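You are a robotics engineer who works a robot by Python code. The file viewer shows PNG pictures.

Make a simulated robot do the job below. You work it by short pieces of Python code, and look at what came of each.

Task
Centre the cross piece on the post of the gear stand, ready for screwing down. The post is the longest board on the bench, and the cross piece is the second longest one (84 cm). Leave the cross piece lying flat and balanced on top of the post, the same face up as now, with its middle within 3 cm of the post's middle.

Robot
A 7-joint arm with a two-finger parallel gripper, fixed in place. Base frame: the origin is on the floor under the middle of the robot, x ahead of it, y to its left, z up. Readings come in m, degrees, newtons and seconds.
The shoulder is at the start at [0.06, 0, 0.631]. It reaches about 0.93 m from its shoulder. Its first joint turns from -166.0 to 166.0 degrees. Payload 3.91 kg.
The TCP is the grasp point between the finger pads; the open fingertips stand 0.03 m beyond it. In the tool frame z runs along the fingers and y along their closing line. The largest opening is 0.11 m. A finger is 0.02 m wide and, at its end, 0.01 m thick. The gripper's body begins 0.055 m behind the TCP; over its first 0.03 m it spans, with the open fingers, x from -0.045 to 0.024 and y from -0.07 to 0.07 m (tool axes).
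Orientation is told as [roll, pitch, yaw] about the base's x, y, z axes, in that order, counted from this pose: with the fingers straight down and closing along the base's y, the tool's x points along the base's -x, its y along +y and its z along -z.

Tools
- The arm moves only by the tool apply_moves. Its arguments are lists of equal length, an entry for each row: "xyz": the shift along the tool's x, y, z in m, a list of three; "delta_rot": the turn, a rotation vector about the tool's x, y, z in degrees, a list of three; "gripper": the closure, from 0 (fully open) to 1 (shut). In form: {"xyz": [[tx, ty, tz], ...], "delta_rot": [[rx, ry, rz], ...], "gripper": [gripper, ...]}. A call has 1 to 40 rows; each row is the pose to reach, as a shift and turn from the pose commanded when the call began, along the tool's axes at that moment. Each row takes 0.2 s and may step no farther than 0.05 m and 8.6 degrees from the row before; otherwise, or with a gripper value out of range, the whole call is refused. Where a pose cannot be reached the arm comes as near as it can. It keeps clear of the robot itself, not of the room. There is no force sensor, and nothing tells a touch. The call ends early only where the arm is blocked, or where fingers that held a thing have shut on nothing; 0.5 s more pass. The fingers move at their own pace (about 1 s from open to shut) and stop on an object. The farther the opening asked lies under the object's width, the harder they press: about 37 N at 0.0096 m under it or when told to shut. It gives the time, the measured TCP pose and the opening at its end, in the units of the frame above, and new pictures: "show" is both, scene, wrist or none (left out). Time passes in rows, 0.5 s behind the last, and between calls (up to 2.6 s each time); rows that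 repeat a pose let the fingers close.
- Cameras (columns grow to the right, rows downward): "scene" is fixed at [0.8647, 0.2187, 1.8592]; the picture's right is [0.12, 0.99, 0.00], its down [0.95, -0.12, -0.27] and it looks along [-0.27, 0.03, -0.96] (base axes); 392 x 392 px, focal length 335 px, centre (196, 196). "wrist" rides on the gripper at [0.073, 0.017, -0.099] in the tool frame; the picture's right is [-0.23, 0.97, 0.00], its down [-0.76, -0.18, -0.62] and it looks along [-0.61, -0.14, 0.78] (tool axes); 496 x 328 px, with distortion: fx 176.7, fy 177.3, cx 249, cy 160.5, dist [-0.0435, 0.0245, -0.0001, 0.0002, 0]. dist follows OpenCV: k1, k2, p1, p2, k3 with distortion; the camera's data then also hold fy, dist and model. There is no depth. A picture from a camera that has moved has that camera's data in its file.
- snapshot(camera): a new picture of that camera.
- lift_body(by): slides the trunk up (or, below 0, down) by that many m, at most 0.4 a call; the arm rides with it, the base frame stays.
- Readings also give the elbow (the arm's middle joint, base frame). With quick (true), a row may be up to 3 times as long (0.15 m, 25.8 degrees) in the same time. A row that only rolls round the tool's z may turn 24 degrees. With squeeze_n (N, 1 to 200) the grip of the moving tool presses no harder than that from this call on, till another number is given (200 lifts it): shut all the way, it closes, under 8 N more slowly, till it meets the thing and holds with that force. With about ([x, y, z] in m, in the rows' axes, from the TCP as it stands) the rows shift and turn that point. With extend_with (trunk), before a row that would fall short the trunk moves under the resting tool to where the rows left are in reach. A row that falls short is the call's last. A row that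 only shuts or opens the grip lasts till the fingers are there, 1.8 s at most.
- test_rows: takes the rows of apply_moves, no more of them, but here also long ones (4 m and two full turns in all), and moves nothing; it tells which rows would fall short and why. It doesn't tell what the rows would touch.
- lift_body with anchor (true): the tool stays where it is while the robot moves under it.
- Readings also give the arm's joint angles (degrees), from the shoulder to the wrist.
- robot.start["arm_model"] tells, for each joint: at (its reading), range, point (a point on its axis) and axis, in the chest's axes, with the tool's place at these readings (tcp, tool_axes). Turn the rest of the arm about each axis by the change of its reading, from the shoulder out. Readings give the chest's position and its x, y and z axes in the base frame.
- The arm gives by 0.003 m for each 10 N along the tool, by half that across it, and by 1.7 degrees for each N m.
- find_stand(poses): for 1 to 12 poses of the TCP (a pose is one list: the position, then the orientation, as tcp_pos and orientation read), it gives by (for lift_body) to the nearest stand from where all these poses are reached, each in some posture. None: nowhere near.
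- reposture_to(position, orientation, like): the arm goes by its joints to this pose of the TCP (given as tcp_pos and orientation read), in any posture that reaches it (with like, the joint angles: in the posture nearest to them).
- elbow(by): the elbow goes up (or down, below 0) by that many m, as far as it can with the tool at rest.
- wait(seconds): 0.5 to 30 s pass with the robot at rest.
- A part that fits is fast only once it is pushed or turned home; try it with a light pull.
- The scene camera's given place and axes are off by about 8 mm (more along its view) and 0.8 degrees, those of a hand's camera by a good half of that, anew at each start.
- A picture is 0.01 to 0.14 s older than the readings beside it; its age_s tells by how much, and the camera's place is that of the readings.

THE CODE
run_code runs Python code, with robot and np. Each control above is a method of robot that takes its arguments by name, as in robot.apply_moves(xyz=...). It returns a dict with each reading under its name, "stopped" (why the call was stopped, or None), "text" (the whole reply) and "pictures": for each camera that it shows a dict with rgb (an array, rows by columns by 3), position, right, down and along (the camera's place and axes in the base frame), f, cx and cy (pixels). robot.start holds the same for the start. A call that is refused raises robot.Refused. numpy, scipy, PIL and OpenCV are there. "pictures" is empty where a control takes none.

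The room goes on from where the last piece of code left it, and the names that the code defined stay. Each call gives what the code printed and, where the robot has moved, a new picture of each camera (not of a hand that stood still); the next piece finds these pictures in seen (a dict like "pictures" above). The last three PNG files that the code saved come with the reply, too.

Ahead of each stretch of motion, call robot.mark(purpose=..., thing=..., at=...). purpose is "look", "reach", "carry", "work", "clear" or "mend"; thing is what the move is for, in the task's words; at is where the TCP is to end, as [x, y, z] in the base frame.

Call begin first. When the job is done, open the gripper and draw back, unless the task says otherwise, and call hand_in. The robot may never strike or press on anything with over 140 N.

Request:
begin()

```text
The code runs in /workdir/runs/start0.
time_s: 0.0
tcp_pos: [0.4043, -0.0554, 0.9779]
orientation: [-0.1, 0.1, 0.1]
opening: 0.1099
joint angles: [-32.5, 2.5, -44.6, 63.5, 1.9, 114.7, -11.3]
elbow: [0.1103, 0.003, 1.0031]
trunk travel left (down, up): [-0.186, 0.004]
chest position: [0.0011, 0.0008, 0.6301]
chest axes: [[1.0, 0.0, -0.0011], [0.0, 1.0, -0.0009], [0.0011, 0.0009, 1.0]]
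at 0 s; pictures: scene, wrist
```

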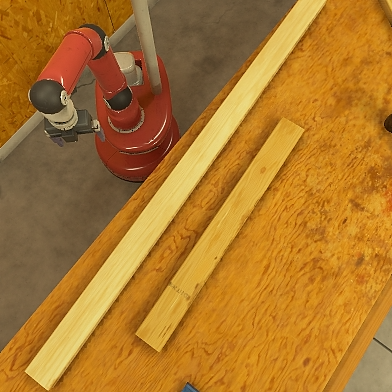

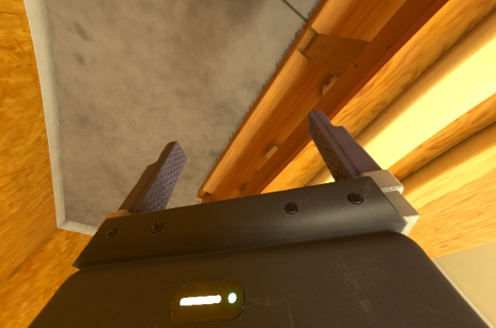

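```python
from PIL import Image
import cv2
s=robot.start
print({k:v for k,v in s.items() if k not in('pictures',)})
for k,p in s['pictures'].items():
    print(k,{a:b for a,b in p.items() if a!='rgb'})
    Image.fromarray(p['rgb']).resize((p['rgb'].shape[1]*3,p['rgb'].shape[0]*3),Image.LANCZOS).save(k+'.png')
```

```text
{'stopped': None, 'text': 'time_s: 0.0\ntcp_pos: [0.4043, -0.0554, 0.9779]\norientation: [-0.1, 0.1, 0.1]\nopening: 0.1099\njoint angles: [-32.5, 2.5, -44.6, 63.5, 1.9, 114.7, -11.3]\nelbow: [0.1103, 0.003, 1.0031]\ntrunk travel left (down, up): [-0.186, 0.004]\nchest position: [0.0011, 0.0008, 0.6301]\nchest axes: [[1.0, 0.0, -0.0011], [0.0, 1.0, -0.0009], [0.0011, 0.0009, 1.0]]', 'time_s': 0.0, 'tcp_pos': [0.4043, -0.0554, 0.9779], 'orientation': [-0.1, 0.1, 0.1], 'opening': 0.1099, 'joint angles': [-32.5, 2.5, -44.6, 63.5, 1.9, 114.7, -11.3], 'elbow': [0.1103, 0.003, 1.0031], 'trunk travel left (down, up)': [-0.186, 0.004], 'chest position': [0.0011, 0.0008, 0.6301], 'chest axes': [[1.0, 0.0, -0.0011], [0.0, 1.0, -0.0009], [0.0011, 0.0009, 1.0]], 'arm_model': {'at': [-32.5, 2.5, -44.64, 63.47, 1.91, 114.71, -11.32], 'range': [[-164.0, 164.0], [-84.0, 118.0], [-147.0, 147.0], [2.0, 147.0], [-164.0, 164.0], [-115.0, 115.0], [-172.0, 172.0]], 'point': [[0.0595, -0.0004, -0.1672], [0.0593, -0.0006, 0.0003], [0.0633, 0.0019, 0.1125], [0.1098, -0.0002, 0.3732], [0.1929, -0.0156, 0.4541], [0.402, -0.0575, 0.5526], [0.4021, -0.0575, 0.4826]], 'axis': [[0.0011, 0.0009, -1.0], [-0.5373, 0.8434, 0.0002], [0.0356, 0.0225, 0.9991], [0.2098, 0.9773, -0.0295], [0.8901, -0.1784, 0.4193], [0.1962, 0.9806, 0.0008], [0.0015, 0.0006, -1.0]], 'slides': [False, False, False, False, False, False, False], 'tcp': [0.4023, -0.0574, 0.3476], 'tool_axes': [[-1.0, -0.0001, -0.0015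], [-0.0001, 1.0, 0.0006], [0.0015, 0.0006, -1.0]]}}
scene {'position': array([0.8647, 0.2187, 1.8592]), 'right': array([0.1219, 0.9925, 0.    ]), 'down': array([ 0.955 , -0.1173, -0.2724]), 'along': array([-0.2703,  0.0332, -0.9622]), 'f': 335.0, 'cx': 196.0, 'cy': 196.0, 'age_s': 0.052}
wrist {'position': array([ 0.329 , -0.0394,  1.0762]), 'right': array([ 0.2257,  0.9742, -0.0027]), 'down': array([ 0.7624, -0.1749,  0.6231]), 'along': array([ 0.6065, -0.1427, -0.7822]), 'f': 176.7, 'cx': 249.0, 'cy': 160.5, 'fy': 177.3, 'dist': array([-0.0435,  0.0245, -0.0001,  0.0002,  0.    ]), 'model': 'radial', 'age_s': 0.037}
at 0 s; pictures: scene.png, wrist.png
```

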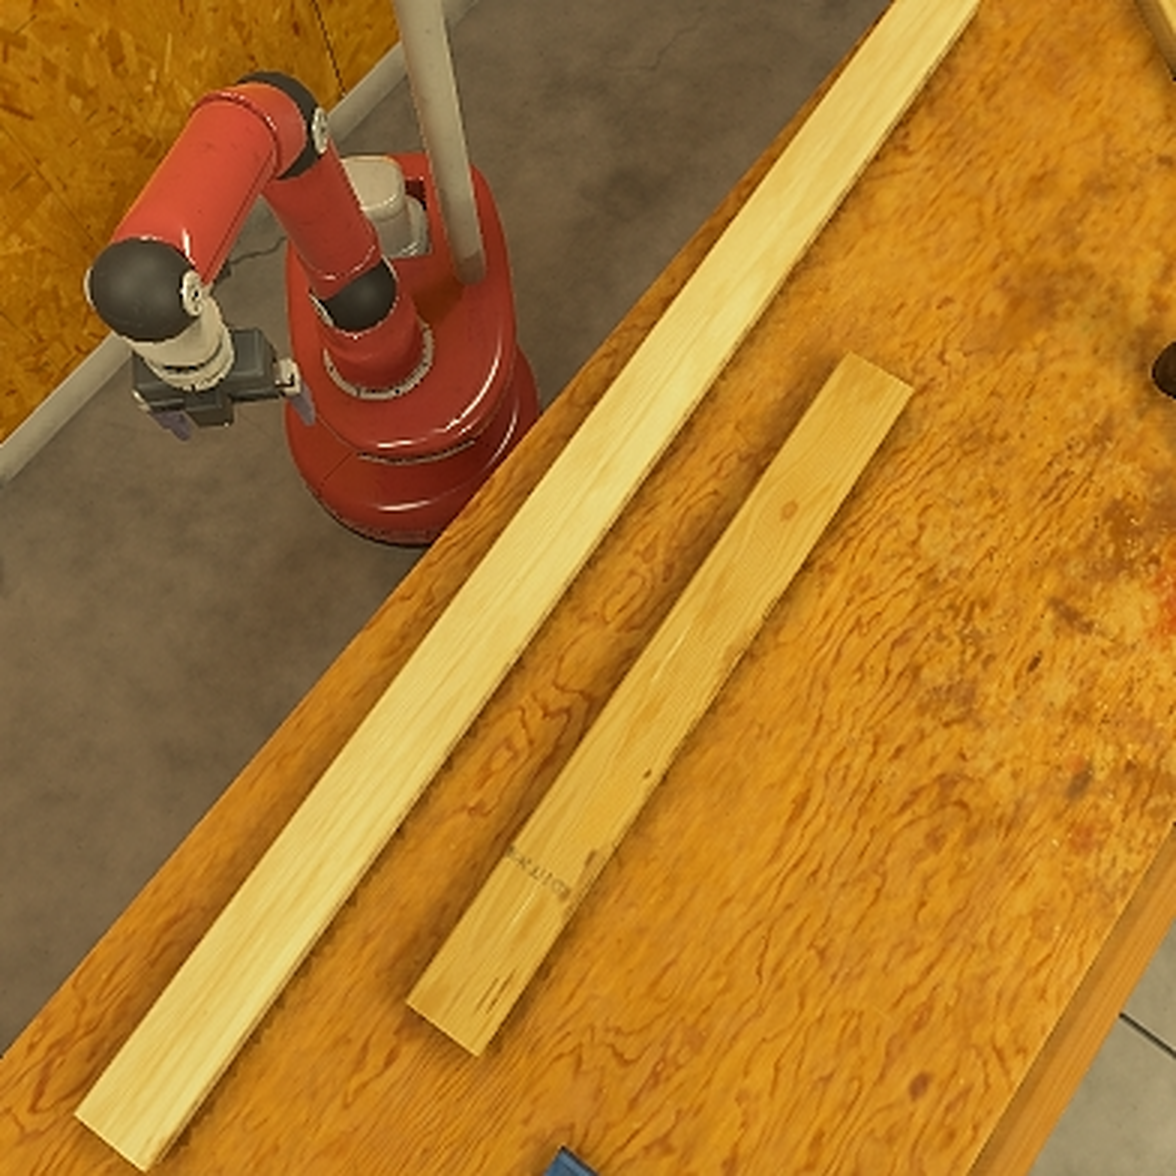

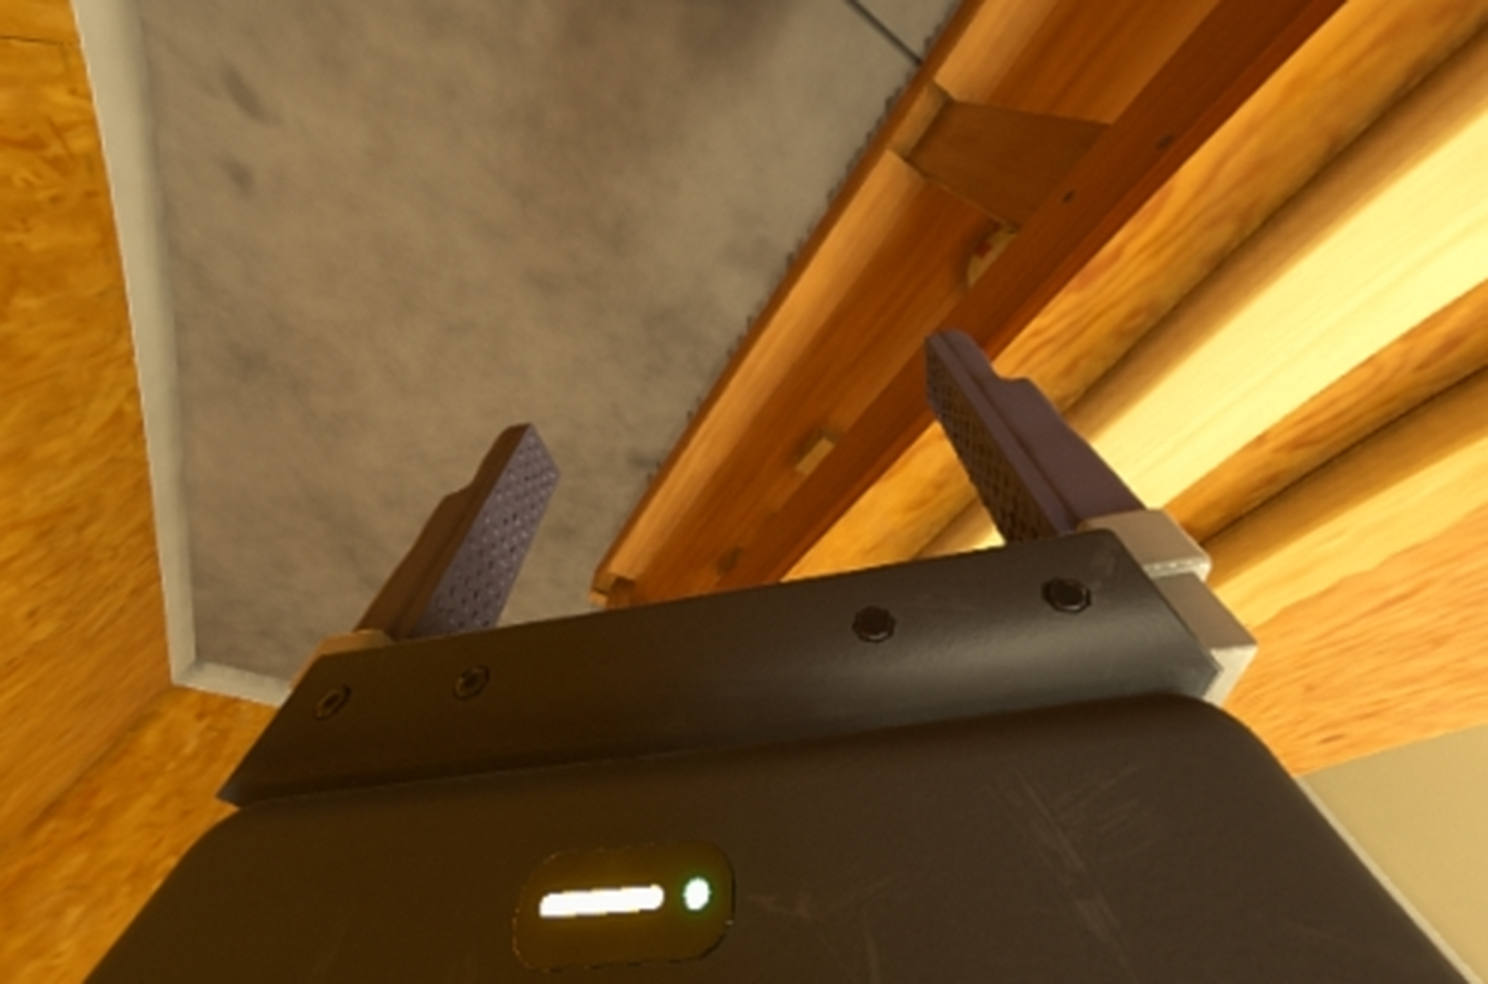

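```python
S=s['pictures']['scene']; W0=s['pictures']['wrist']
def ray(p,u,v):
    if 'dist' in p:
        K=np.array([[p['f'],0,p['cx']],[0,p['fy'],p['cy']],[0,0,1]])
        x,y=cv2.undistortPointsIter(np.array([[[u,v]]],float),K,np.array(p['dist']),None,None,(3,100,1e-9))[0,0]
    else:
        x=(u-p['cx'])/p['f'];y=(v-p['cy'])/p['f']
    return np.array(p['along'])+x*np.array(p['right'])+y*np.array(p['down'])
def hit(p,u,v,z):
    d=ray(p,u,v);o=np.array(p['position']);return o+d*(z-o[2])/d[2]
def proj(p,X):
    X=np.atleast_2d(X)-np.array(p['position'])
    c=np.c_[X@p['right'],X@p['down'],X@p['along']]
    if 'dist' in p:
        K=np.array([[p['f'],0,p['cx']],[0,p['fy'],p['cy']],[0,0,1]])
        return cv2.projectPoints(c,np.zeros(3),np.zeros(3),K,np.array(p['dist']))[0][:,0]
    return np.c_[p['cx']+p['f']*c[:,0]/c[:,2],p['cy']+p['f']*c[:,1]/c[:,2]]
cp=np.array([(849,351),(913,388),(477,1056),(407,1003)])/3
pp=np.array([(75,1113),(146,1171),(897,0),(979,0)])/3
for z in (0.75,0.8,0.85,0.9):
    C=np.array([hit(S,*q,z) for q in cp]);P=np.array([hit(S,*q,z) for q in pp])
    print(z,np.linalg.norm(C-np.roll(C,1,0),axis=1).round(4),C.mean(0).round(3));print(P.round(3))
def crop(p,box,k,name):
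    im=Image.fromarray(p['rgb']).crop(box);im=im.resize((im.width*k,im.height*k),Image.BICUBIC);im.save(name)
crop(S,(272,0,392,150),8,'a.png');crop(S,(0,300,210,392),7,'b.png')
```

```text
0.75 [0.9015 0.0896 0.9019 0.0888] [0.66  0.349 0.75 ]
[[ 1.032 -0.318  0.75 ]
 [ 1.093 -0.248  0.75 ]
 [-0.229  0.781  0.75 ]
 [-0.215  0.893  0.75 ]]
0.8 [0.8609 0.0855 0.8613 0.0848] [0.669 0.343 0.8  ]
[[ 1.024 -0.294  0.8  ]
 [ 1.082 -0.227  0.8  ]
 [-0.18   0.756  0.8  ]
 [-0.167  0.862  0.8  ]]
0.85 [0.8202 0.0815 0.8206 0.0808] [0.679 0.337 0.85 ]
[[ 1.017 -0.27   0.85 ]
 [ 1.072 -0.206  0.85 ]
 [-0.13   0.73   0.85 ]
 [-0.118  0.832  0.85 ]]
0.9 [0.7796 0.0774 0.7799 0.0768] [0.688 0.331 0.9  ]
[[ 1.009 -0.246  0.9  ]
 [ 1.062 -0.185  0.9  ]
 [-0.081  0.705  0.9  ]
 [-0.069  0.802  0.9  ]]
at 0 s; pictures: a.png, b.png
```

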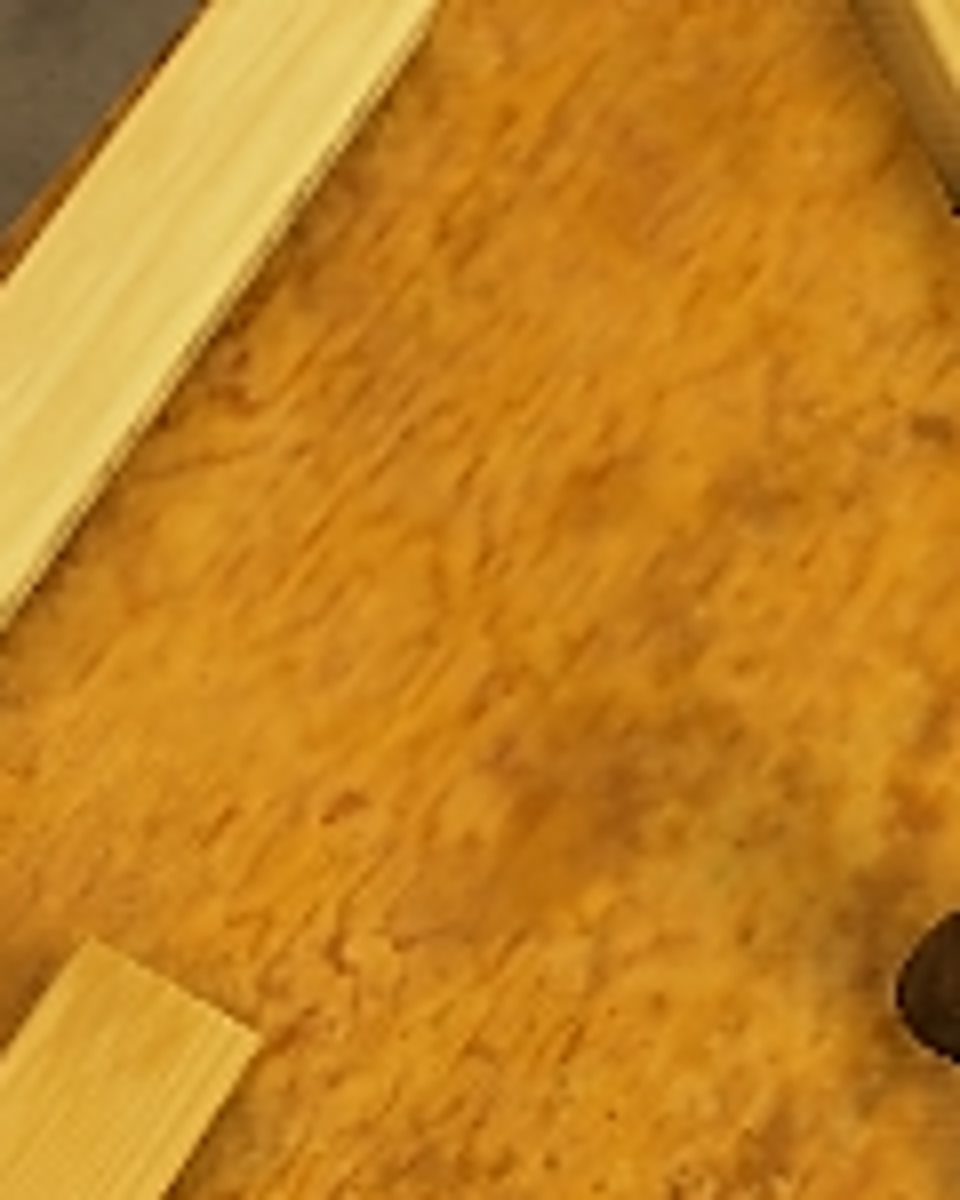

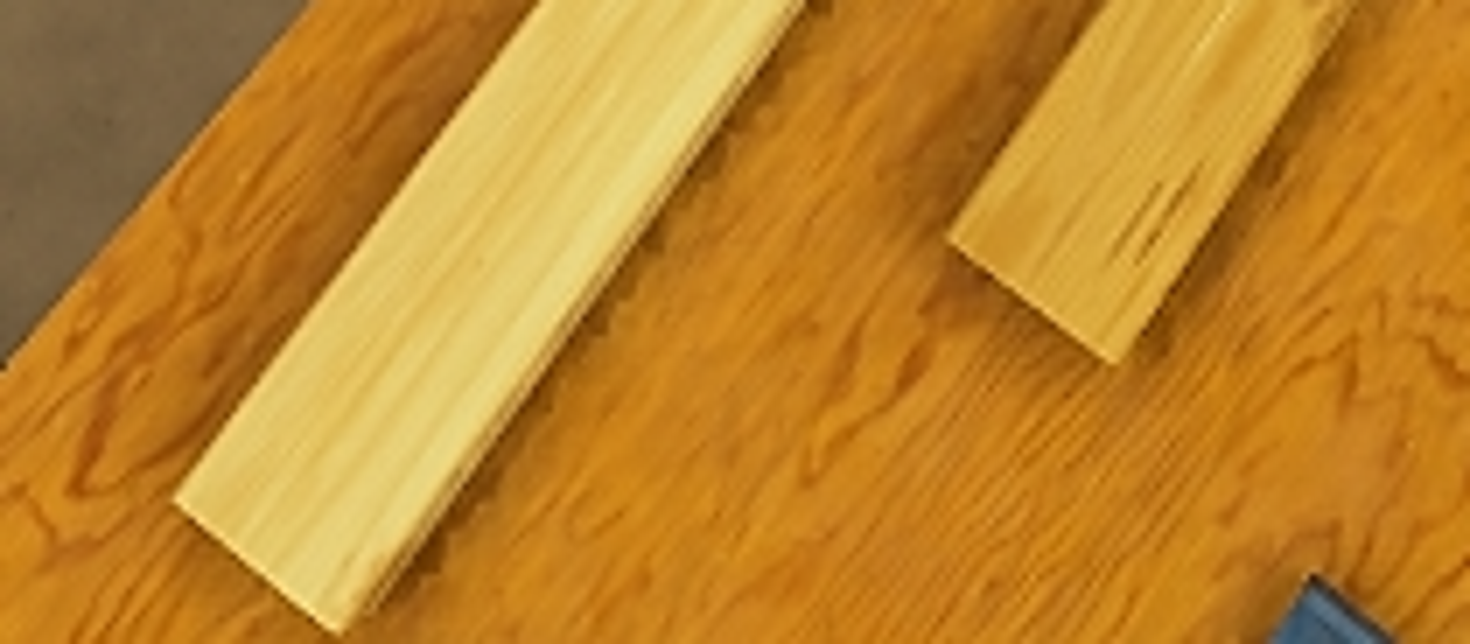

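```python
from scipy.spatial.transform import Rotation as Ro, Slerp
R0=np.diag([-1.,1,-1])
def Rof(o): return Ro.from_euler('xyz',o,degrees=True).as_matrix()@R0
zt=0.826
C=np.array([hit(S,*q,zt) for q in cp]);P=np.array([hit(S,*q,zt) for q in pp])
print(C.round(3),P.round(3))
dC=(C[0]+C[1]-C[2]-C[3]);print('cross ang',np.degrees(np.arctan2(dC[1],dC[0])))
dP=(P[2]-P[0])/np.linalg.norm(P[2]-P[0])+(P[3]-P[1])/np.linalg.norm(P[3]-P[1]);dP/=np.linalg.norm(dP);print('post ang',np.degrees(np.arctan2(dP[1],dP[0])))
def overlay(p,segs,name,k=3):
    im=cv2.resize(p['rgb'],None,fx=k,fy=k,interpolation=cv2.INTER_CUBIC).copy()
    for a,b,col in segs:
        X=np.linspace(a,b,150);c=(X-p['position']);dz=c@p['along']
        ok=(dz>0.02)&(np.linalg.norm(c,axis=1)/np.maximum(dz,1e-6)<2.3)
        if ok.sum()==0: continue
        for q in proj(p,X[ok]): cv2.circle(im,(int(q[0]*k),int(q[1]*k)),1,col,-1)
    Image.fromarray(im).save(name)
dn=np.array([0,0,-0.038])
segs=[(C[i],C[(i+1)%4],(255,0,0)) for i in range(4)]+[(P[0],P[2],(0,0,255)),(P[1],P[3],(0,0,255)),(P[0]+dn,P[2]+dn,(0,255,255)),(C[0]+dn,C[3]+dn,(255,0,255))]
overlay(W0,segs,'a.png')
Rs=Rof(s['orientation']);ps=np.array(s['tcp_pos'])
camT={k:Rs.T@W0[k] for k in('right','down','along')};camT['position']=Rs.T@(W0['position']-ps);print(camT)
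def wcam(pos,o):
    R=Rof(o);p=dict(W0)
    for k in('right','down','along'):p[k]=R@camT[k]
    p['position']=np.array(pos)+R@camT['position'];return p
E0=(P[0]+P[1])/2
for pos,y in [((0.43,0.04,1.06),30),((0.44,0.06,1.07),40),((0.45,0.08,1.08),50),((0.5,0.25,1.12),80),((0.5,0.25,1.12),90),((0.5,0.25,1.12),100),((0.5,0.25,1.12),110)]:
    p=wcam(pos,[0,0,y]);print(pos,y,'near',proj(p,E0).round(),'far',proj(p,[E0+dP*L for L in(1.65,1.85,2.1,2.44)]).round().tolist())
```

```text
[[0.331 0.585 0.826]
 [0.386 0.648 0.826]
 [1.017 0.094 0.826]
 [0.963 0.032 0.826]] [[ 1.02  -0.281  0.826]
 [ 1.077 -0.216  0.826]
 [-0.154  0.742  0.826]
 [-0.141  0.847  0.826]]
cross ang 138.77864460414162
post ang 138.90545352411857
{'right': array([-2.27404321e-01,  9.73807132e-01,  6.03496004e-04]), 'down': array([-0.76100491, -0.17731994, -0.62412062]), 'along': array([-0.60761429, -0.14239476,  0.78139042]), 'position': array([ 0.07544341,  0.01596004, -0.09819648])}
(0.43, 0.04, 1.06) 30 near [[123. 230.]] far [[1637070.0, -753923.0], [49960676529.0, -23243297741.0], [-14356931.0, 6737516.0], [-331653.0, 157168.0]]
(0.44, 0.06, 1.07) 40 near [[ 82. 210.]] far [[25160.0, -8038.0], [267452.0, -87273.0], [12139333.0, -3951756.0], [-20844084677888.0, 6753749329270.0]]
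(0.45, 0.08, 1.08) 50 near [[ 32. 182.]] far [[3007.0, -419.0], [10113.0, -1843.0], [48451.0, -9334.0], [412258.0, -78668.0]]
(0.5, 0.25, 1.12) 80 near [[-3398. -1802.]] far [[566.0, 169.0], [641.0, 187.0], [751.0, 212.0], [936.0, 251.0]]
(0.5, 0.25, 1.12) 90 near [[-29968. -21757.]] far [[484.0, 201.0], [517.0, 218.0], [557.0, 238.0], [612.0, 263.0]]
(0.5, 0.25, 1.12) 100 near [[-1000504.  -963853.]] far [[431.0, 221.0], [450.0, 238.0], [470.0, 255.0], [494.0, 274.0]]
(0.5, 0.25, 1.12) 110 near [[-2.85048428e+11 -3.68583858e+11]] far [[389.0, 236.0], [401.0, 252.0], [413.0, 267.0], [427.0, 283.0]]
at 0 s; pictures: a.png
```

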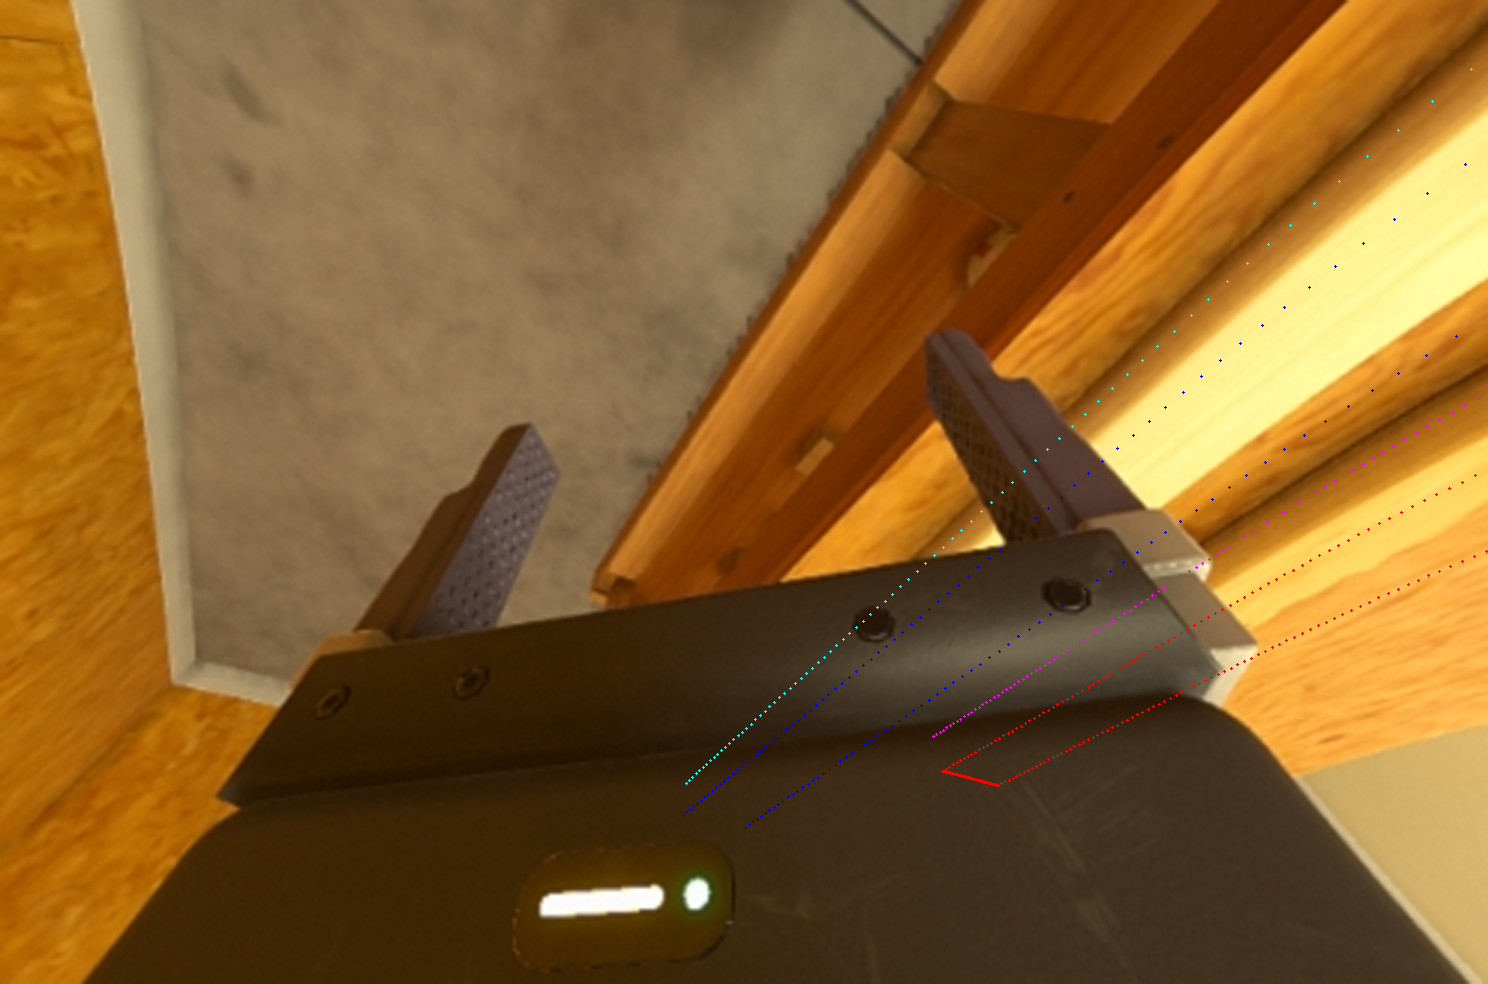

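```python
from scipy.interpolate import CubicSpline, PchipInterpolator
AM=s['arm_model']
def fk(q,r=s):
    T=np.eye(4);pts=[]
    for i in range(7):
        a=np.array(AM['axis'][i]);a=a/np.linalg.norm(a);p=np.array(AM['point'][i])
        pts.append((T@np.r_[p,1])[:3])
        R=Ro.from_rotvec(a*np.radians(q[i]-AM['at'][i])).as_matrix()
        M=np.eye(4);M[:3,:3]=R;M[:3,3]=p-R@p;T=T@M
    pts.append((T@np.r_[AM['tcp'],1])[:3])
    A=np.array(r['chest axes']).T
    return np.array(pts)@A.T+np.array(r['chest position']),A@T[:3,:3]@np.array(AM['tool_axes']).T
print(fk(s['joint angles'])[0].round(3))
cmd={'p':ps.copy(),'R':Rof([0,0,0])}
def rows(poses,g,base=None):
    b=base or cmd
    xyz=[(b['R'].T@(np.array(p)-b['p'])).tolist() for p,R in poses]
    dr=[Ro.from_matrix(b['R'].T@R).as_rotvec(degrees=True).tolist() for p,R in poses]
    return dict(xyz=xyz,delta_rot=dr,gripper=list(g) if hasattr(g,'__len__') else [g]*len(poses))
for path in ([((0.47,0.06,1.04),43),((0.56,0.22,1.08),102),((0.67,0.335,0.93),139),((0.67,0.335,0.83),139)],
             [((0.46,0.06,1.07),43),((0.50,0.26,1.13),102),((0.67,0.335,0.93),139)]):
    print(robot.test_rows(**rows([(p,Rof([0,0,y])) for p,y in path],0))['text'])
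```

```text
[[ 6.000e-02  0.000e+00  4.630e-01]
 [ 6.000e-02  0.000e+00  6.300e-01]
 [ 6.500e-02  3.000e-03  7.430e-01]
 [ 1.110e-01  1.000e-03  1.003e+00]
 [ 1.950e-01 -1.400e-02  1.084e+00]
 [ 4.040e-01 -5.600e-02  1.182e+00]
 [ 4.040e-01 -5.600e-02  1.112e+00]
 [ 4.040e-01 -5.600e-02  9.770e-01]]
would fall short: row 1, 2, 3, 4 (row 1: joint 6 at its end (1 is at the shoulder); short by 0.136 m and 39.0 degrees; no clear posture reaches the last pose from here; with extend_with the robot looks for a place from which the rows are in reach)
would fall short: row 1, 2, 3 (row 1: joint 6 at its end (1 is at the shoulder); short by 0.149 m and 40.0 degrees; no clear posture reaches the last pose from here; with extend_with the robot looks for a place from which the rows are in reach)
at 0 s; pictures: scene, wrist
```

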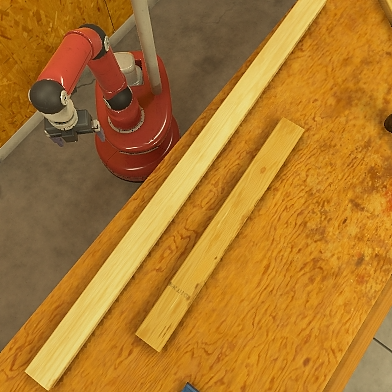

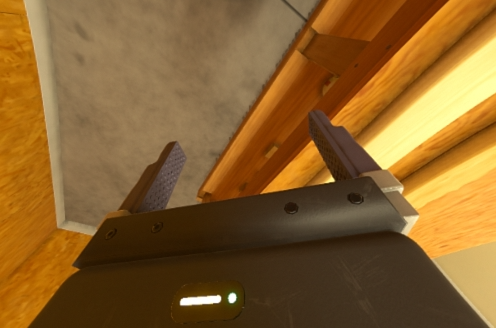

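```python
from scipy.ndimage import map_coordinates, gaussian_filter
from scipy.optimize import least_squares
crop(W0,(330,0,496,270),6,'a.png')
crop(S,(30,90,130,160),12,'b.png')
def edge_pts(p,a,b,n=12,w=2.5,ch=None,sign=0):
    im=p['rgb'].astype(float); g=im.mean(2) if ch is None else im@np.array(ch,float)
    g=gaussian_filter(g,0.6)
    a=np.array(a,float);b=np.array(b,float);t=(b-a)/np.linalg.norm(b-a);nn=np.array([-t[1],t[0]])
    out=[];ss=np.arange(-w-.5,w+.51,0.1);hl=min(3,np.linalg.norm(b-a)/n/2)
    for f in (np.arange(n)+.5)/n:
        c=a+(b-a)*f
        pr=np.mean([map_coordinates(g,[(c+t*k)[1]+ss*nn[1]-.5,(c+t*k)[0]+ss*nn[0]-.5],order=3,mode='nearest') for k in np.linspace(-hl,hl,5)],0)
        d=np.gradient(pr);d=np.abs(d) if sign==0 else d*sign
        i=np.argmax(d[5:-5])+5;out.append(c+nn*ss[i])
    return np.array(out)
tips=[ps+Rs@np.array([0,y,0.03]) for y in(-0.06,0.06)]
print(proj(S,tips), (proj(S,tips)-[30,90])*12)
tipsW=[ps+Rs@np.array([x,y,0.03]) for y in(-0.055,0.055) for x in (-0.01,0.01)]
print(proj(W0,tipsW)*3)
```

```text
[[ 64.79938081 144.49383154]
 [105.47631925 139.92297045]] [[417.59256968 653.92597853]
 [905.71583099 599.07564536]]
[[585.56575319 473.64072807]
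 [556.85323765 419.37917147]
 [953.72755942 402.49320019]
 [954.22440479 335.77452532]]
at 0 s; pictures: a.png, b.png
```

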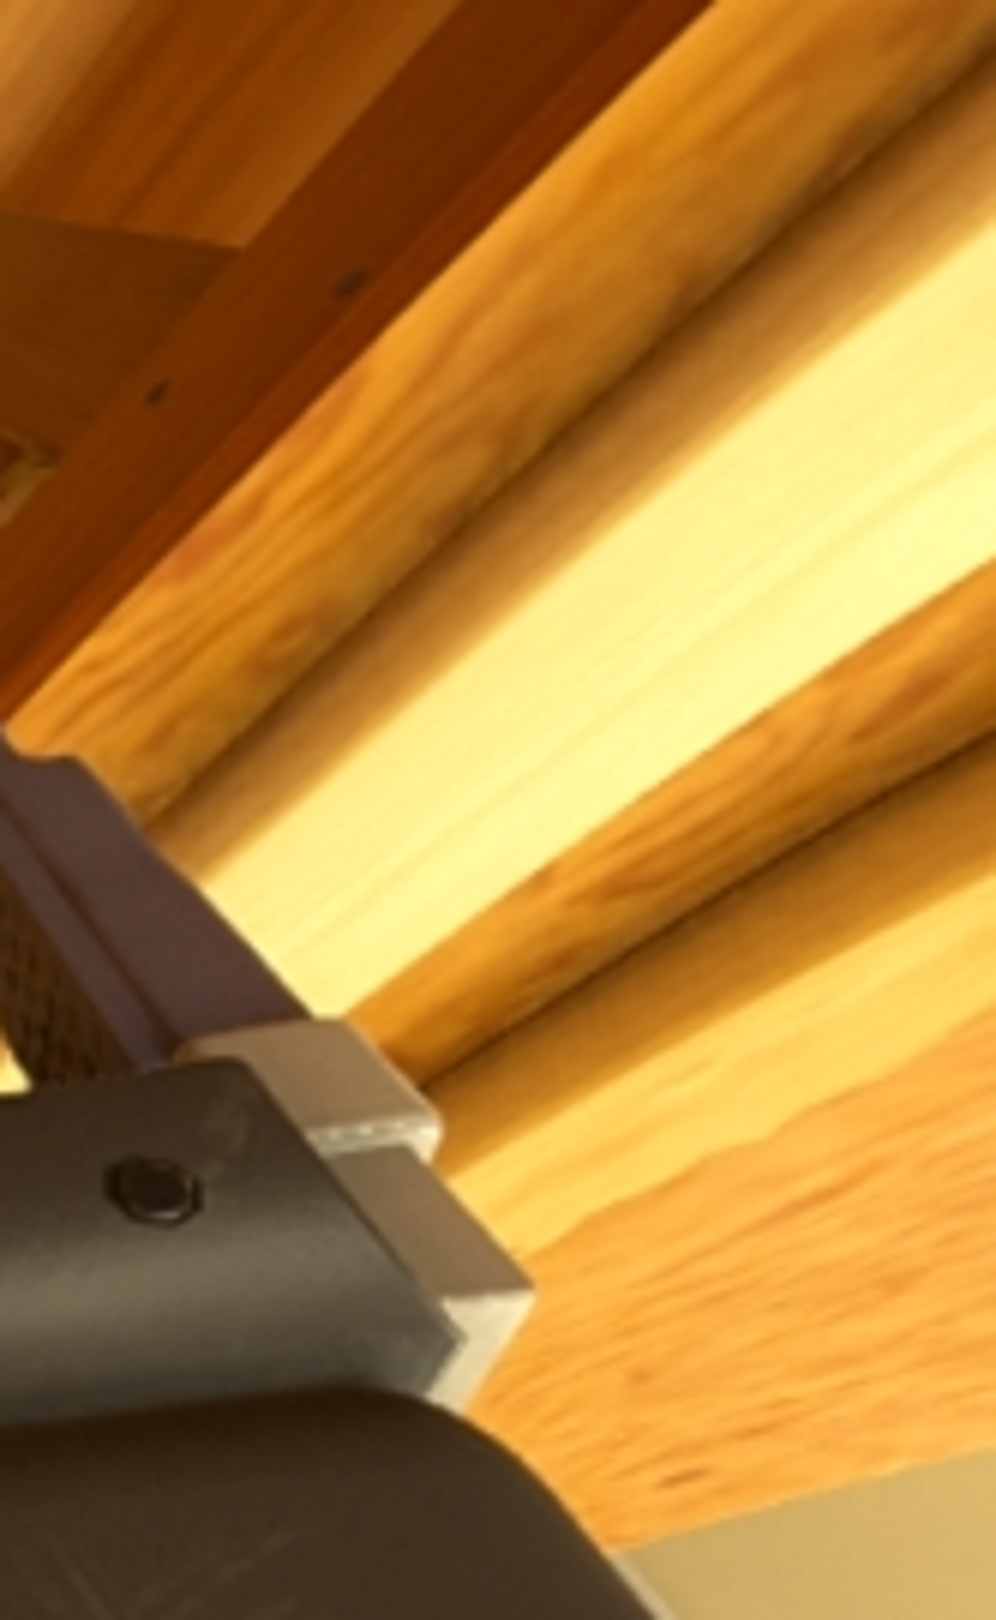

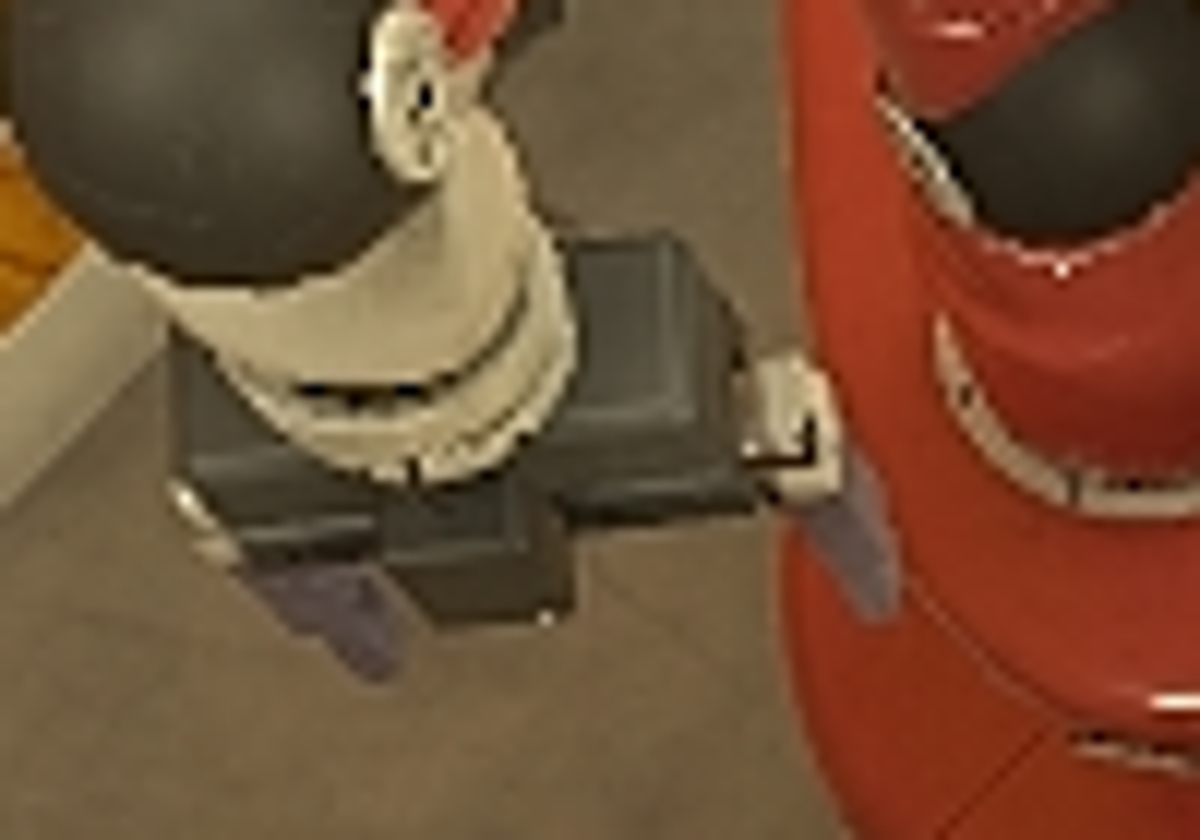

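```python
PR={ # name:(init,sigma)
 'sx':(0,.007),'sy':(0,.007),'sz':(0,.014),'sa':(0,.7),'sb':(0,.7),'sc':(0,.7),
 'wx':(0,.004),'wy':(0,.004),'wz':(0,.006),'wa':(0,.45),'wb':(0,.45),'wc':(0,.45),
 'zb':(.78,.1),'tC':(.038,.01),'tP':(.038,.01),'Cx':(.67,.1),'Cy':(.34,.1),'Ca':(138.8,5),'Cw':(.085,.01),'CL':(.84,.003),
 'Px':(1.05,.1),'Py':(-.25,.1),'Pa':(138.8,5),'Pw':(.085,.01),'PL':(1.85,.5),'Ba':(141,5),'Bf':(.38,.2),'Bb':(1.2,.3)}
views={'S':S,'W0':W0};OBS=[]
def cam(name,v):
    p=dict(views[name]);A=np.c_[p['right'],p['down'],p['along']]
    U,_,Vt=np.linalg.svd(A);A=U@Vt
    k='s' if name[0]=='S' else 'w'
    pos=np.array(p['position'])+A@np.array([v[k+'x'],v[k+'y'],v[k+'z']])
    A=A@Ro.from_rotvec([v[k+'a'],v[k+'b'],v[k+'c']],degrees=True).as_matrix()
    if name+'x' in v:
        pos=pos+[v[name+'x'],v[name+'y'],v[name+'z']];A=Ro.from_rotvec([v[name+'a'],v[name+'b'],v[name+'c']],degrees=True).as_matrix()@A
    p['position']=pos;p['right'],p['down'],p['along']=A.T;return p
def addview(name,p):
    views[name]=p
    for c in 'xyz':PR[name+c]=(0,.001)
    for c in 'abc':PR[name+c]=(0,.12)
addview('W0',W0)
# the wrist camera in the tool frame, for the fingertips
WT=dict(W0);WT.update(camT);WT['position']=np.array([.073,.017,-.099]);views['WT']=WT
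def ax(a): a=np.radians(a);return np.array([np.cos(a),np.sin(a),0]),np.array([np.sin(a),-np.cos(a),0])
def geo(v):
    G={}
    d,n=ax(v['Ca']);c=np.array([v['Cx'],v['Cy'],v['zb']])
    for e,se in(('0',-1),('1',1)):
        for f,sf in(('f',-1),('b',1)):
            for t,st in(('l',0),('t',1)):
                G['C'+e+f+t]=c+d*se*v['CL']/2+n*sf*v['Cw']/2+[0,0,st*v['tC']]
    d,n=ax(v['Pa']);c=np.array([v['Px'],v['Py'],v['zb']])
    for e,se in(('0',0),('1',1)):
        for f,sf in(('f',-1),('b',1)):
            for t,st in(('l',0),('t',1)):
                G['P'+e+f+t]=c+d*se*v['PL']+n*sf*v['Pw']/2+[0,0,st*v['tP']]
    d,n=ax(v['Ba'])
    for f in 'fb':
        G['B0'+f]=n*v['B'+f]-d+[0,0,v['zb']];G['B1'+f]=n*v['B'+f]+d+[0,0,v['zb']]
    for k in v:
        if k[0]=='F' and k[-1]=='x':
            z={'b':v['zb'],'c':v['zb']+v['tC'],'p':v['zb']+v['tP']}.get(k[1]);z=v[k[:-1]+'z'] if z is None else z
            G[k[:-1]]=np.array([v[k],v[k[:-1]+'y'],z])
    return G
def line(view,a,b,pa,pb,sig=.5,n=6,refine=True,**kw):
    pts=edge_pts(views[view],pa,pb,n=n,**kw) if refine else np.linspace(pa,pb,n)
    p=views[view];A=np.c_[p['right'],p['down'],p['along']]
    rays=np.array([np.linalg.solve(A,ray(p,*q)) for q in pts])
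    OBS.append(('L',view,a,b,rays,sig,pts))
def point(view,a,q,sig=.7): OBS.append(('P',view,a,None,np.array(q,float),sig,np.array([q],float)))
def resid(x,split=False):
    v=dict(zip(PR,x));G=geo(v);cs={k:cam(k,v) for k in views};out=[]
    for t,view,a,b,D,sig,_ in OBS:
        p=cs[view]
        if t=='L':
            N=np.cross(G[a]-p['position'],G[b]-p['position']);N=np.c_[p['right'],p['down'],p['along']].T@N
            out.append(D@N/np.linalg.norm(N[:2])*p['f']/sig)
        else: out.append((proj(p,G[a] if isinstance(a,str) else a)[0]-D)/sig)
    if split:return out
    return np.concatenate(out+[np.array([(v[k]-m)/sg for k,(m,sg) in PR.items()])])
def solve(show=True):
    global V,G,COV
    r=least_squares(resid,[m for m,_ in PR.values()],x_scale=[sg for _,sg in PR.values()],loss='soft_l1',f_scale=2)
    V=dict(zip(PR,r.x));G=geo(V);COV=np.linalg.inv(r.jac.T@r.jac);sd=np.sqrt(np.diag(COV))
    print(' '.join(f'{k}={V[k]:.4f}({e:.4f})' for k,e in zip(PR,sd) if k[0] not in 'WF'))
    if show:
        for o,e in zip(OBS,resid(r.x,True)):print(o[1],o[2] if isinstance(o[2],str) else 'pt',o[3],(e*o[5]).round(1))
BL=(0,.5,.5)
line('S','C0ft','C1ft',cp[3],cp[0],w=1.5,ch=BL);line('S','C0bt','C1bt',cp[2],cp[1],w=1.5,ch=BL)
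line('S','C0ft','C0bt',cp[3],cp[2],n=3,w=1.5,ch=BL);line('S','C1ft','C1bt',cp[0],cp[1],n=3,w=1.5,ch=BL)
line('S','P0ft','P1ft',pp[0],pp[2],w=1.5,ch=BL);line('S','P0bt','P1bt',pp[1],pp[3]-[.5,0],w=1.5,ch=BL,sig=.8);line('S','P0ft','P0bt',pp[0],pp[1],n=3,w=1.5,ch=BL)
line('S','B0f','B1f',(0,352.7),(297,0),w=1.5,ch=(1,0,-1))
line('S','B0b','B1b',(972/3,392),(392,848/3),w=1.5,n=3,sig=1)
w=lambda x,y:(330+x/6,y/6)
line('W0','B0f','B1f',w(20,705),w(705,10),ch=BL,sig=.7)
line('W0','P0fl','P1fl',w(160,818),w(985,55),refine=False,n=3,sig=1)
line('W0','P0ft','P1ft',w(215,875),w(985,232),ch=BL,sig=1.5)
line('W0','P0bt','P1bt',w(360,1010),w(985,562),ch=BL,sig=1)
line('W0','C0fl','C1fl',w(430,1085),w(990,733),refine=False,n=3,sig=1)
line('W0','C0ft','C1ft',w(460,1178),w(985,875),ch=BL,sig=1)
line('W0','C0bt','C1bt',w(530,1255),w(990,1010),refine=False,n=2,sig=2)
line('W0','B0b','B1b',w(630,1548),w(985,1448),ch=(1,0,-1),n=3,sig=2)
point('S',np.array([.4038,-.0563-.06,.9477]),(30+385/12,90+655/12),1);point('S',np.array([.4038,-.0563+.06,.9477]),(30+882/12,90+592/12),1)
for X,q in zip([(x,y,0.03) for y in(-0.055,0.055) for x in (-0.009,0.009)],[(558,472),(530,424),(926,398),(927,340)]):point('WT',np.array(X),np.array(q)/3,1.5)
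solve()
```

```text
sx=0.0044(0.0064) sy=-0.0010(0.0060) sz=0.0096(0.0044) sa=-0.0688(0.3461) sb=-0.1150(0.3259) sc=0.1887(0.4479) wx=0.0043(0.0012) wy=-0.0029(0.0011) wz=-0.0001(0.0016) wa=-0.2161(0.3418) wb=0.5522(0.3803) wc=0.3536(0.3208) zb=0.7818(0.0030) tC=0.0356(0.0013) tP=0.0342(0.0011) Cx=0.6735(0.0045) Cy=0.3425(0.0033) Ca=138.5317(0.4456) Cw=0.0869(0.0009) CL=0.8401(0.0029) Px=1.0476(0.0041) Py=-0.2496(0.0067) Pa=138.7413(0.4659) Pw=0.0870(0.0012) PL=1.8500(0.5000) Ba=135.6148(0.4809) Bf=0.4093(0.0029) Bb=1.2248(0.0059)
S C0ft C1ft [-0.1 -0.1 -0.2 -0.1 -0.1 -0.1]
S C0bt C1bt [-0.   0.1  0.   0.1  0.1  0. ]
S C0ft C0bt [ 0.  0. -0.]
S C1ft C1bt [ 0.1 -0.1 -0. ]
S P0ft P1ft [-0.3 -0.2 -0.3 -0.2 -0.2 -0.2]
S P0bt P1bt [-0.4  1.2  1.2  1.2 -0.2 -0.3]
S P0ft P0bt [-0.  0. -0.]
S B0f B1f [0.2 0.1 0.2 0.1 0.1 0.1]
S B0b B1b [-3.5  0.6  1.8]
W0 B0f B1f [-0.2 -0.2 -0.2 -0.1 -0.1 -0.2]
W0 P0fl P1fl [ 0.5  1.8 -0.3]
W0 P0ft P1ft [0.6 0.5 0.5 0.8 0.7 1.3]
W0 P0bt P1bt [-0.3 -0.4 -0.4 -0.4 -0.4 -0.5]
W0 C0fl C1fl [ 0.5  1.2 -0.2]
W0 C0ft C1ft [0.3 0.2 0.2 0.1 0.2 0. ]
W0 C0bt C1bt [-1.8 -5.4]
W0 B0b B1b [-0.5 -0.7 -0.7]
S pt None [ 0.2 -0.3]
S pt None [-0.2  0.3]
WT pt None [0.2 0.1]
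WT pt None [ 0.3 -0.1]
WT pt None [0.5 0.2]
WT pt None [-0.3 -0.5]
at 0 s; pictures: none, as the robot has not moved
```

```python
OBS[:]=[o for o in OBS if not (o[1]=='W0' and o[2]=='C0bt') and not(isinstance(o[2],str) and o[2]=='B0b')]
solve(False)
for q4 in (2,5,10,15,20,25,30,40):
    q=list(AM['at']);q[3]=q4;pts,_=fk(q);print(q4,np.linalg.norm(pts[5]-pts[1]).round(4))
def Rg(phi,rho,a=None):
    a=V['Ca'] if a is None else a
    d,n=ax(a)
    R=Rof([0,0,a]);z=np.array([0,0,-1.])
    R=Ro.from_rotvec(np.cross(z,-d)*np.radians(phi)).as_matrix()@R
    return Ro.from_rotvec(np.cross(z,n)*np.radians(rho)).as_matrix()@R
def eul(R): return Ro.from_matrix(R@R0.T).as_euler('xyz',degrees=True)
d,n=ax(V['Ca']);Cc=np.array([V['Cx'],V['Cy'],V['zb']+V['tC']])
sh=fk(AM['at'])[0][1]
for phi in (0,30,40,45,50):
    for rho in (0,4,8,12,16,20):
        R=Rg(phi,rho);p=Cc+d*0.015*np.sin(np.radians(phi))
        wr=p-R[:,2]*0.205
        r=robot.find_stand(poses=[list(map(float,np.r_[p,eul(R)]))])
        print(phi,rho,np.linalg.norm(wr-sh).round(4),r['text'][:110])
for z in (.4,.45,.5):print('mast foot',hit(S,470/3,272/3,z).round(3))
for z in (.7,.8,.9):print('mast top',hit(S,419/3,0,z).round(3))
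```

```text
sx=0.0011(0.0061) sy=0.0005(0.0060) sz=0.0120(0.0046) sa=0.0659(0.3518) sb=0.0485(0.3139) sc=0.1268(0.4440) wx=0.0048(0.0012) wy=-0.0024(0.0012) wz=-0.0001(0.0016) wa=-0.0329(0.3794) wb=0.4168(0.3831) wc=0.1746(0.3239) zb=0.7806(0.0032) tC=0.0353(0.0014) tP=0.0342(0.0011) Cx=0.6714(0.0045) Cy=0.3427(0.0034) Ca=138.5580(0.4407) Cw=0.0872(0.0009) CL=0.8403(0.0029) Px=1.0454(0.0041) Py=-0.2480(0.0067) Pa=138.8047(0.4626) Pw=0.0867(0.0012) PL=1.8500(0.5000) Ba=135.7165(0.4783) Bf=0.4082(0.0029) Bb=1.2000(0.3000)
2 0.7211
5 0.7226
10 0.7238
15 0.7237
20 0.7222
25 0.7193
30 0.7151
40 0.7026
0 0 0.802 by: None
0 4 0.79 by: None
0 8 0.7777 by: None
0 12 0.765 by: None
0 16 0.752 by: None
0 20 0.7389 by: None
30 0 0.764 by: None
30 4 0.7531 by: None
30 8 0.7419 by: None
30 12 0.7304 by: None
30 16 0.7187 by: None
30 20 0.7067 by: None
40 0 0.7501 by: None
40 4 0.7403 by: None
40 8 0.7302 by: None
40 12 0.7199 by: None
40 16 0.7093 by: None
40 20 0.6986 by: None
45 0 0.7431 by: None
45 4 0.7339 by: None
45 8 0.7245 by: None
45 12 0.7149 by: None
45 16 0.7052 by: None
45 20 0.6952 by: None
50 0 0.7361 by: None
50 4 0.7277 by: None
50 8 0.7191 by: None
50 12 0.7103 by: None
50 16 0.7014 by: None
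50 20 0.6923 by: None
mast foot [-0.109  0.141  0.4  ]
mast foot [-0.076  0.144  0.45 ]
mast foot [-0.042  0.147  0.5  ]
mast top [-0.362  0.125  0.7  ]
mast top [-0.256  0.133  0.8  ]
mast top [-0.15   0.141  0.9  ]
at 0 s; pictures: scene, wrist
```

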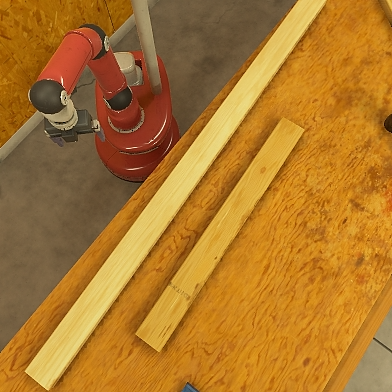

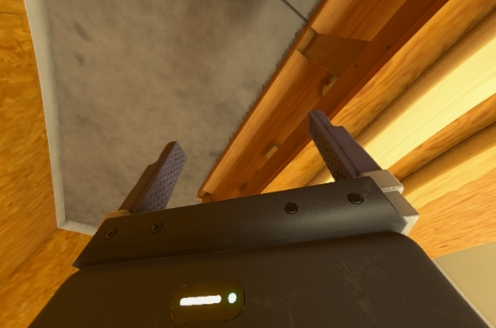

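```python
rng=np.array(AM['range'])
def ik(p,R,q0=None,r=s,wq=1e-4):
    q0=np.array(AM['at'] if q0 is None else q0,float);q0=np.clip(q0,rng[:,0]+1e-3,rng[:,1]-1e-3)
    def f(q):
        pts,Rq=fk(q,r);return np.r_[(pts[-1]-p)*10,Ro.from_matrix(Rq@R.T).as_rotvec()*3,(q-q0)*wq]
    o=least_squares(f,q0,bounds=(rng[:,0],rng[:,1]));return o.x,np.linalg.norm(o.fun[:6])
for x,z in ((.4,.95),(.5,.9),(.55,.82),(.6,.82),(.63,.82),(.65,.82),(.66,.82),(.67,.82)):
    r=robot.find_stand(poses=[[x,0,z,0,0,0]]);print(x,z,np.linalg.norm(np.array([x,0,z+.205])-sh).round(3),r['text'])
for phi,rho in ((40,12),(45,10),(45,12),(45,20),(50,8),(15,35)):
    R=Rg(phi,rho);p=Cc+d*0.015*np.sin(np.radians(phi))
    q,e=ik(p,R,[-50,30,-30,40,0,80,-100]);print(phi,rho,eul(R).round(1),q.round(1),round(e,4))
    via=[(np.array([.52,.1,.96]),Rg(10,15,60)),(np.array([.58,.25,.93]),Rg(30,20,125)),(p+[0,0,.04]-n*.01,Rg(phi,rho+6)),(p,R)]
    print(robot.test_rows(**rows(via,0))['text'])
```

```text
0.4 0.95 0.625 by: 0.0
0.5 0.9 0.647 by: 0.0
0.55 0.82 0.629 by: 0.0
0.6 0.82 0.669 by: 0.0
0.63 0.82 0.693 by: None
0.65 0.82 0.709 by: None
0.66 0.82 0.718 by: None
0.67 0.82 0.726 by: None
40 12 [-15.5  39.  128.7] [ -47.9   52.   -34.5   24.3   -7.9   85.2 -104.4] 0.0
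every row is in reach
45 10 [-14.   44.1 128.7] [ -49.7   53.2  -36.9   24.4  -11.1   85.3 -104.2] 0.0
every row is in reach
45 12 [-16.7  43.8 126.8] [ -51.5   50.8  -37.1   30.2  -11.9   81.1 -102. ] 0.0
every row is in reach
45 20 [-27.2  41.6 119.7] [-56.2  44.6 -38.3  44.5 -13.8  68.5 -94.5] 0.0
every row is in reach
50 8 [-12.3  49.3 129.1] [ -51.5   54.2  -39.4   25.4  -14.5   84.9 -104. ] 0.0
every row is in reach
15 35 [-35.9  12.2 129.8] [ -42.4   33.3  -22.3   55.9   11.6   55.1 -109.6] 0.0
every row is in reach
at 0 s; pictures: scene, wrist
```

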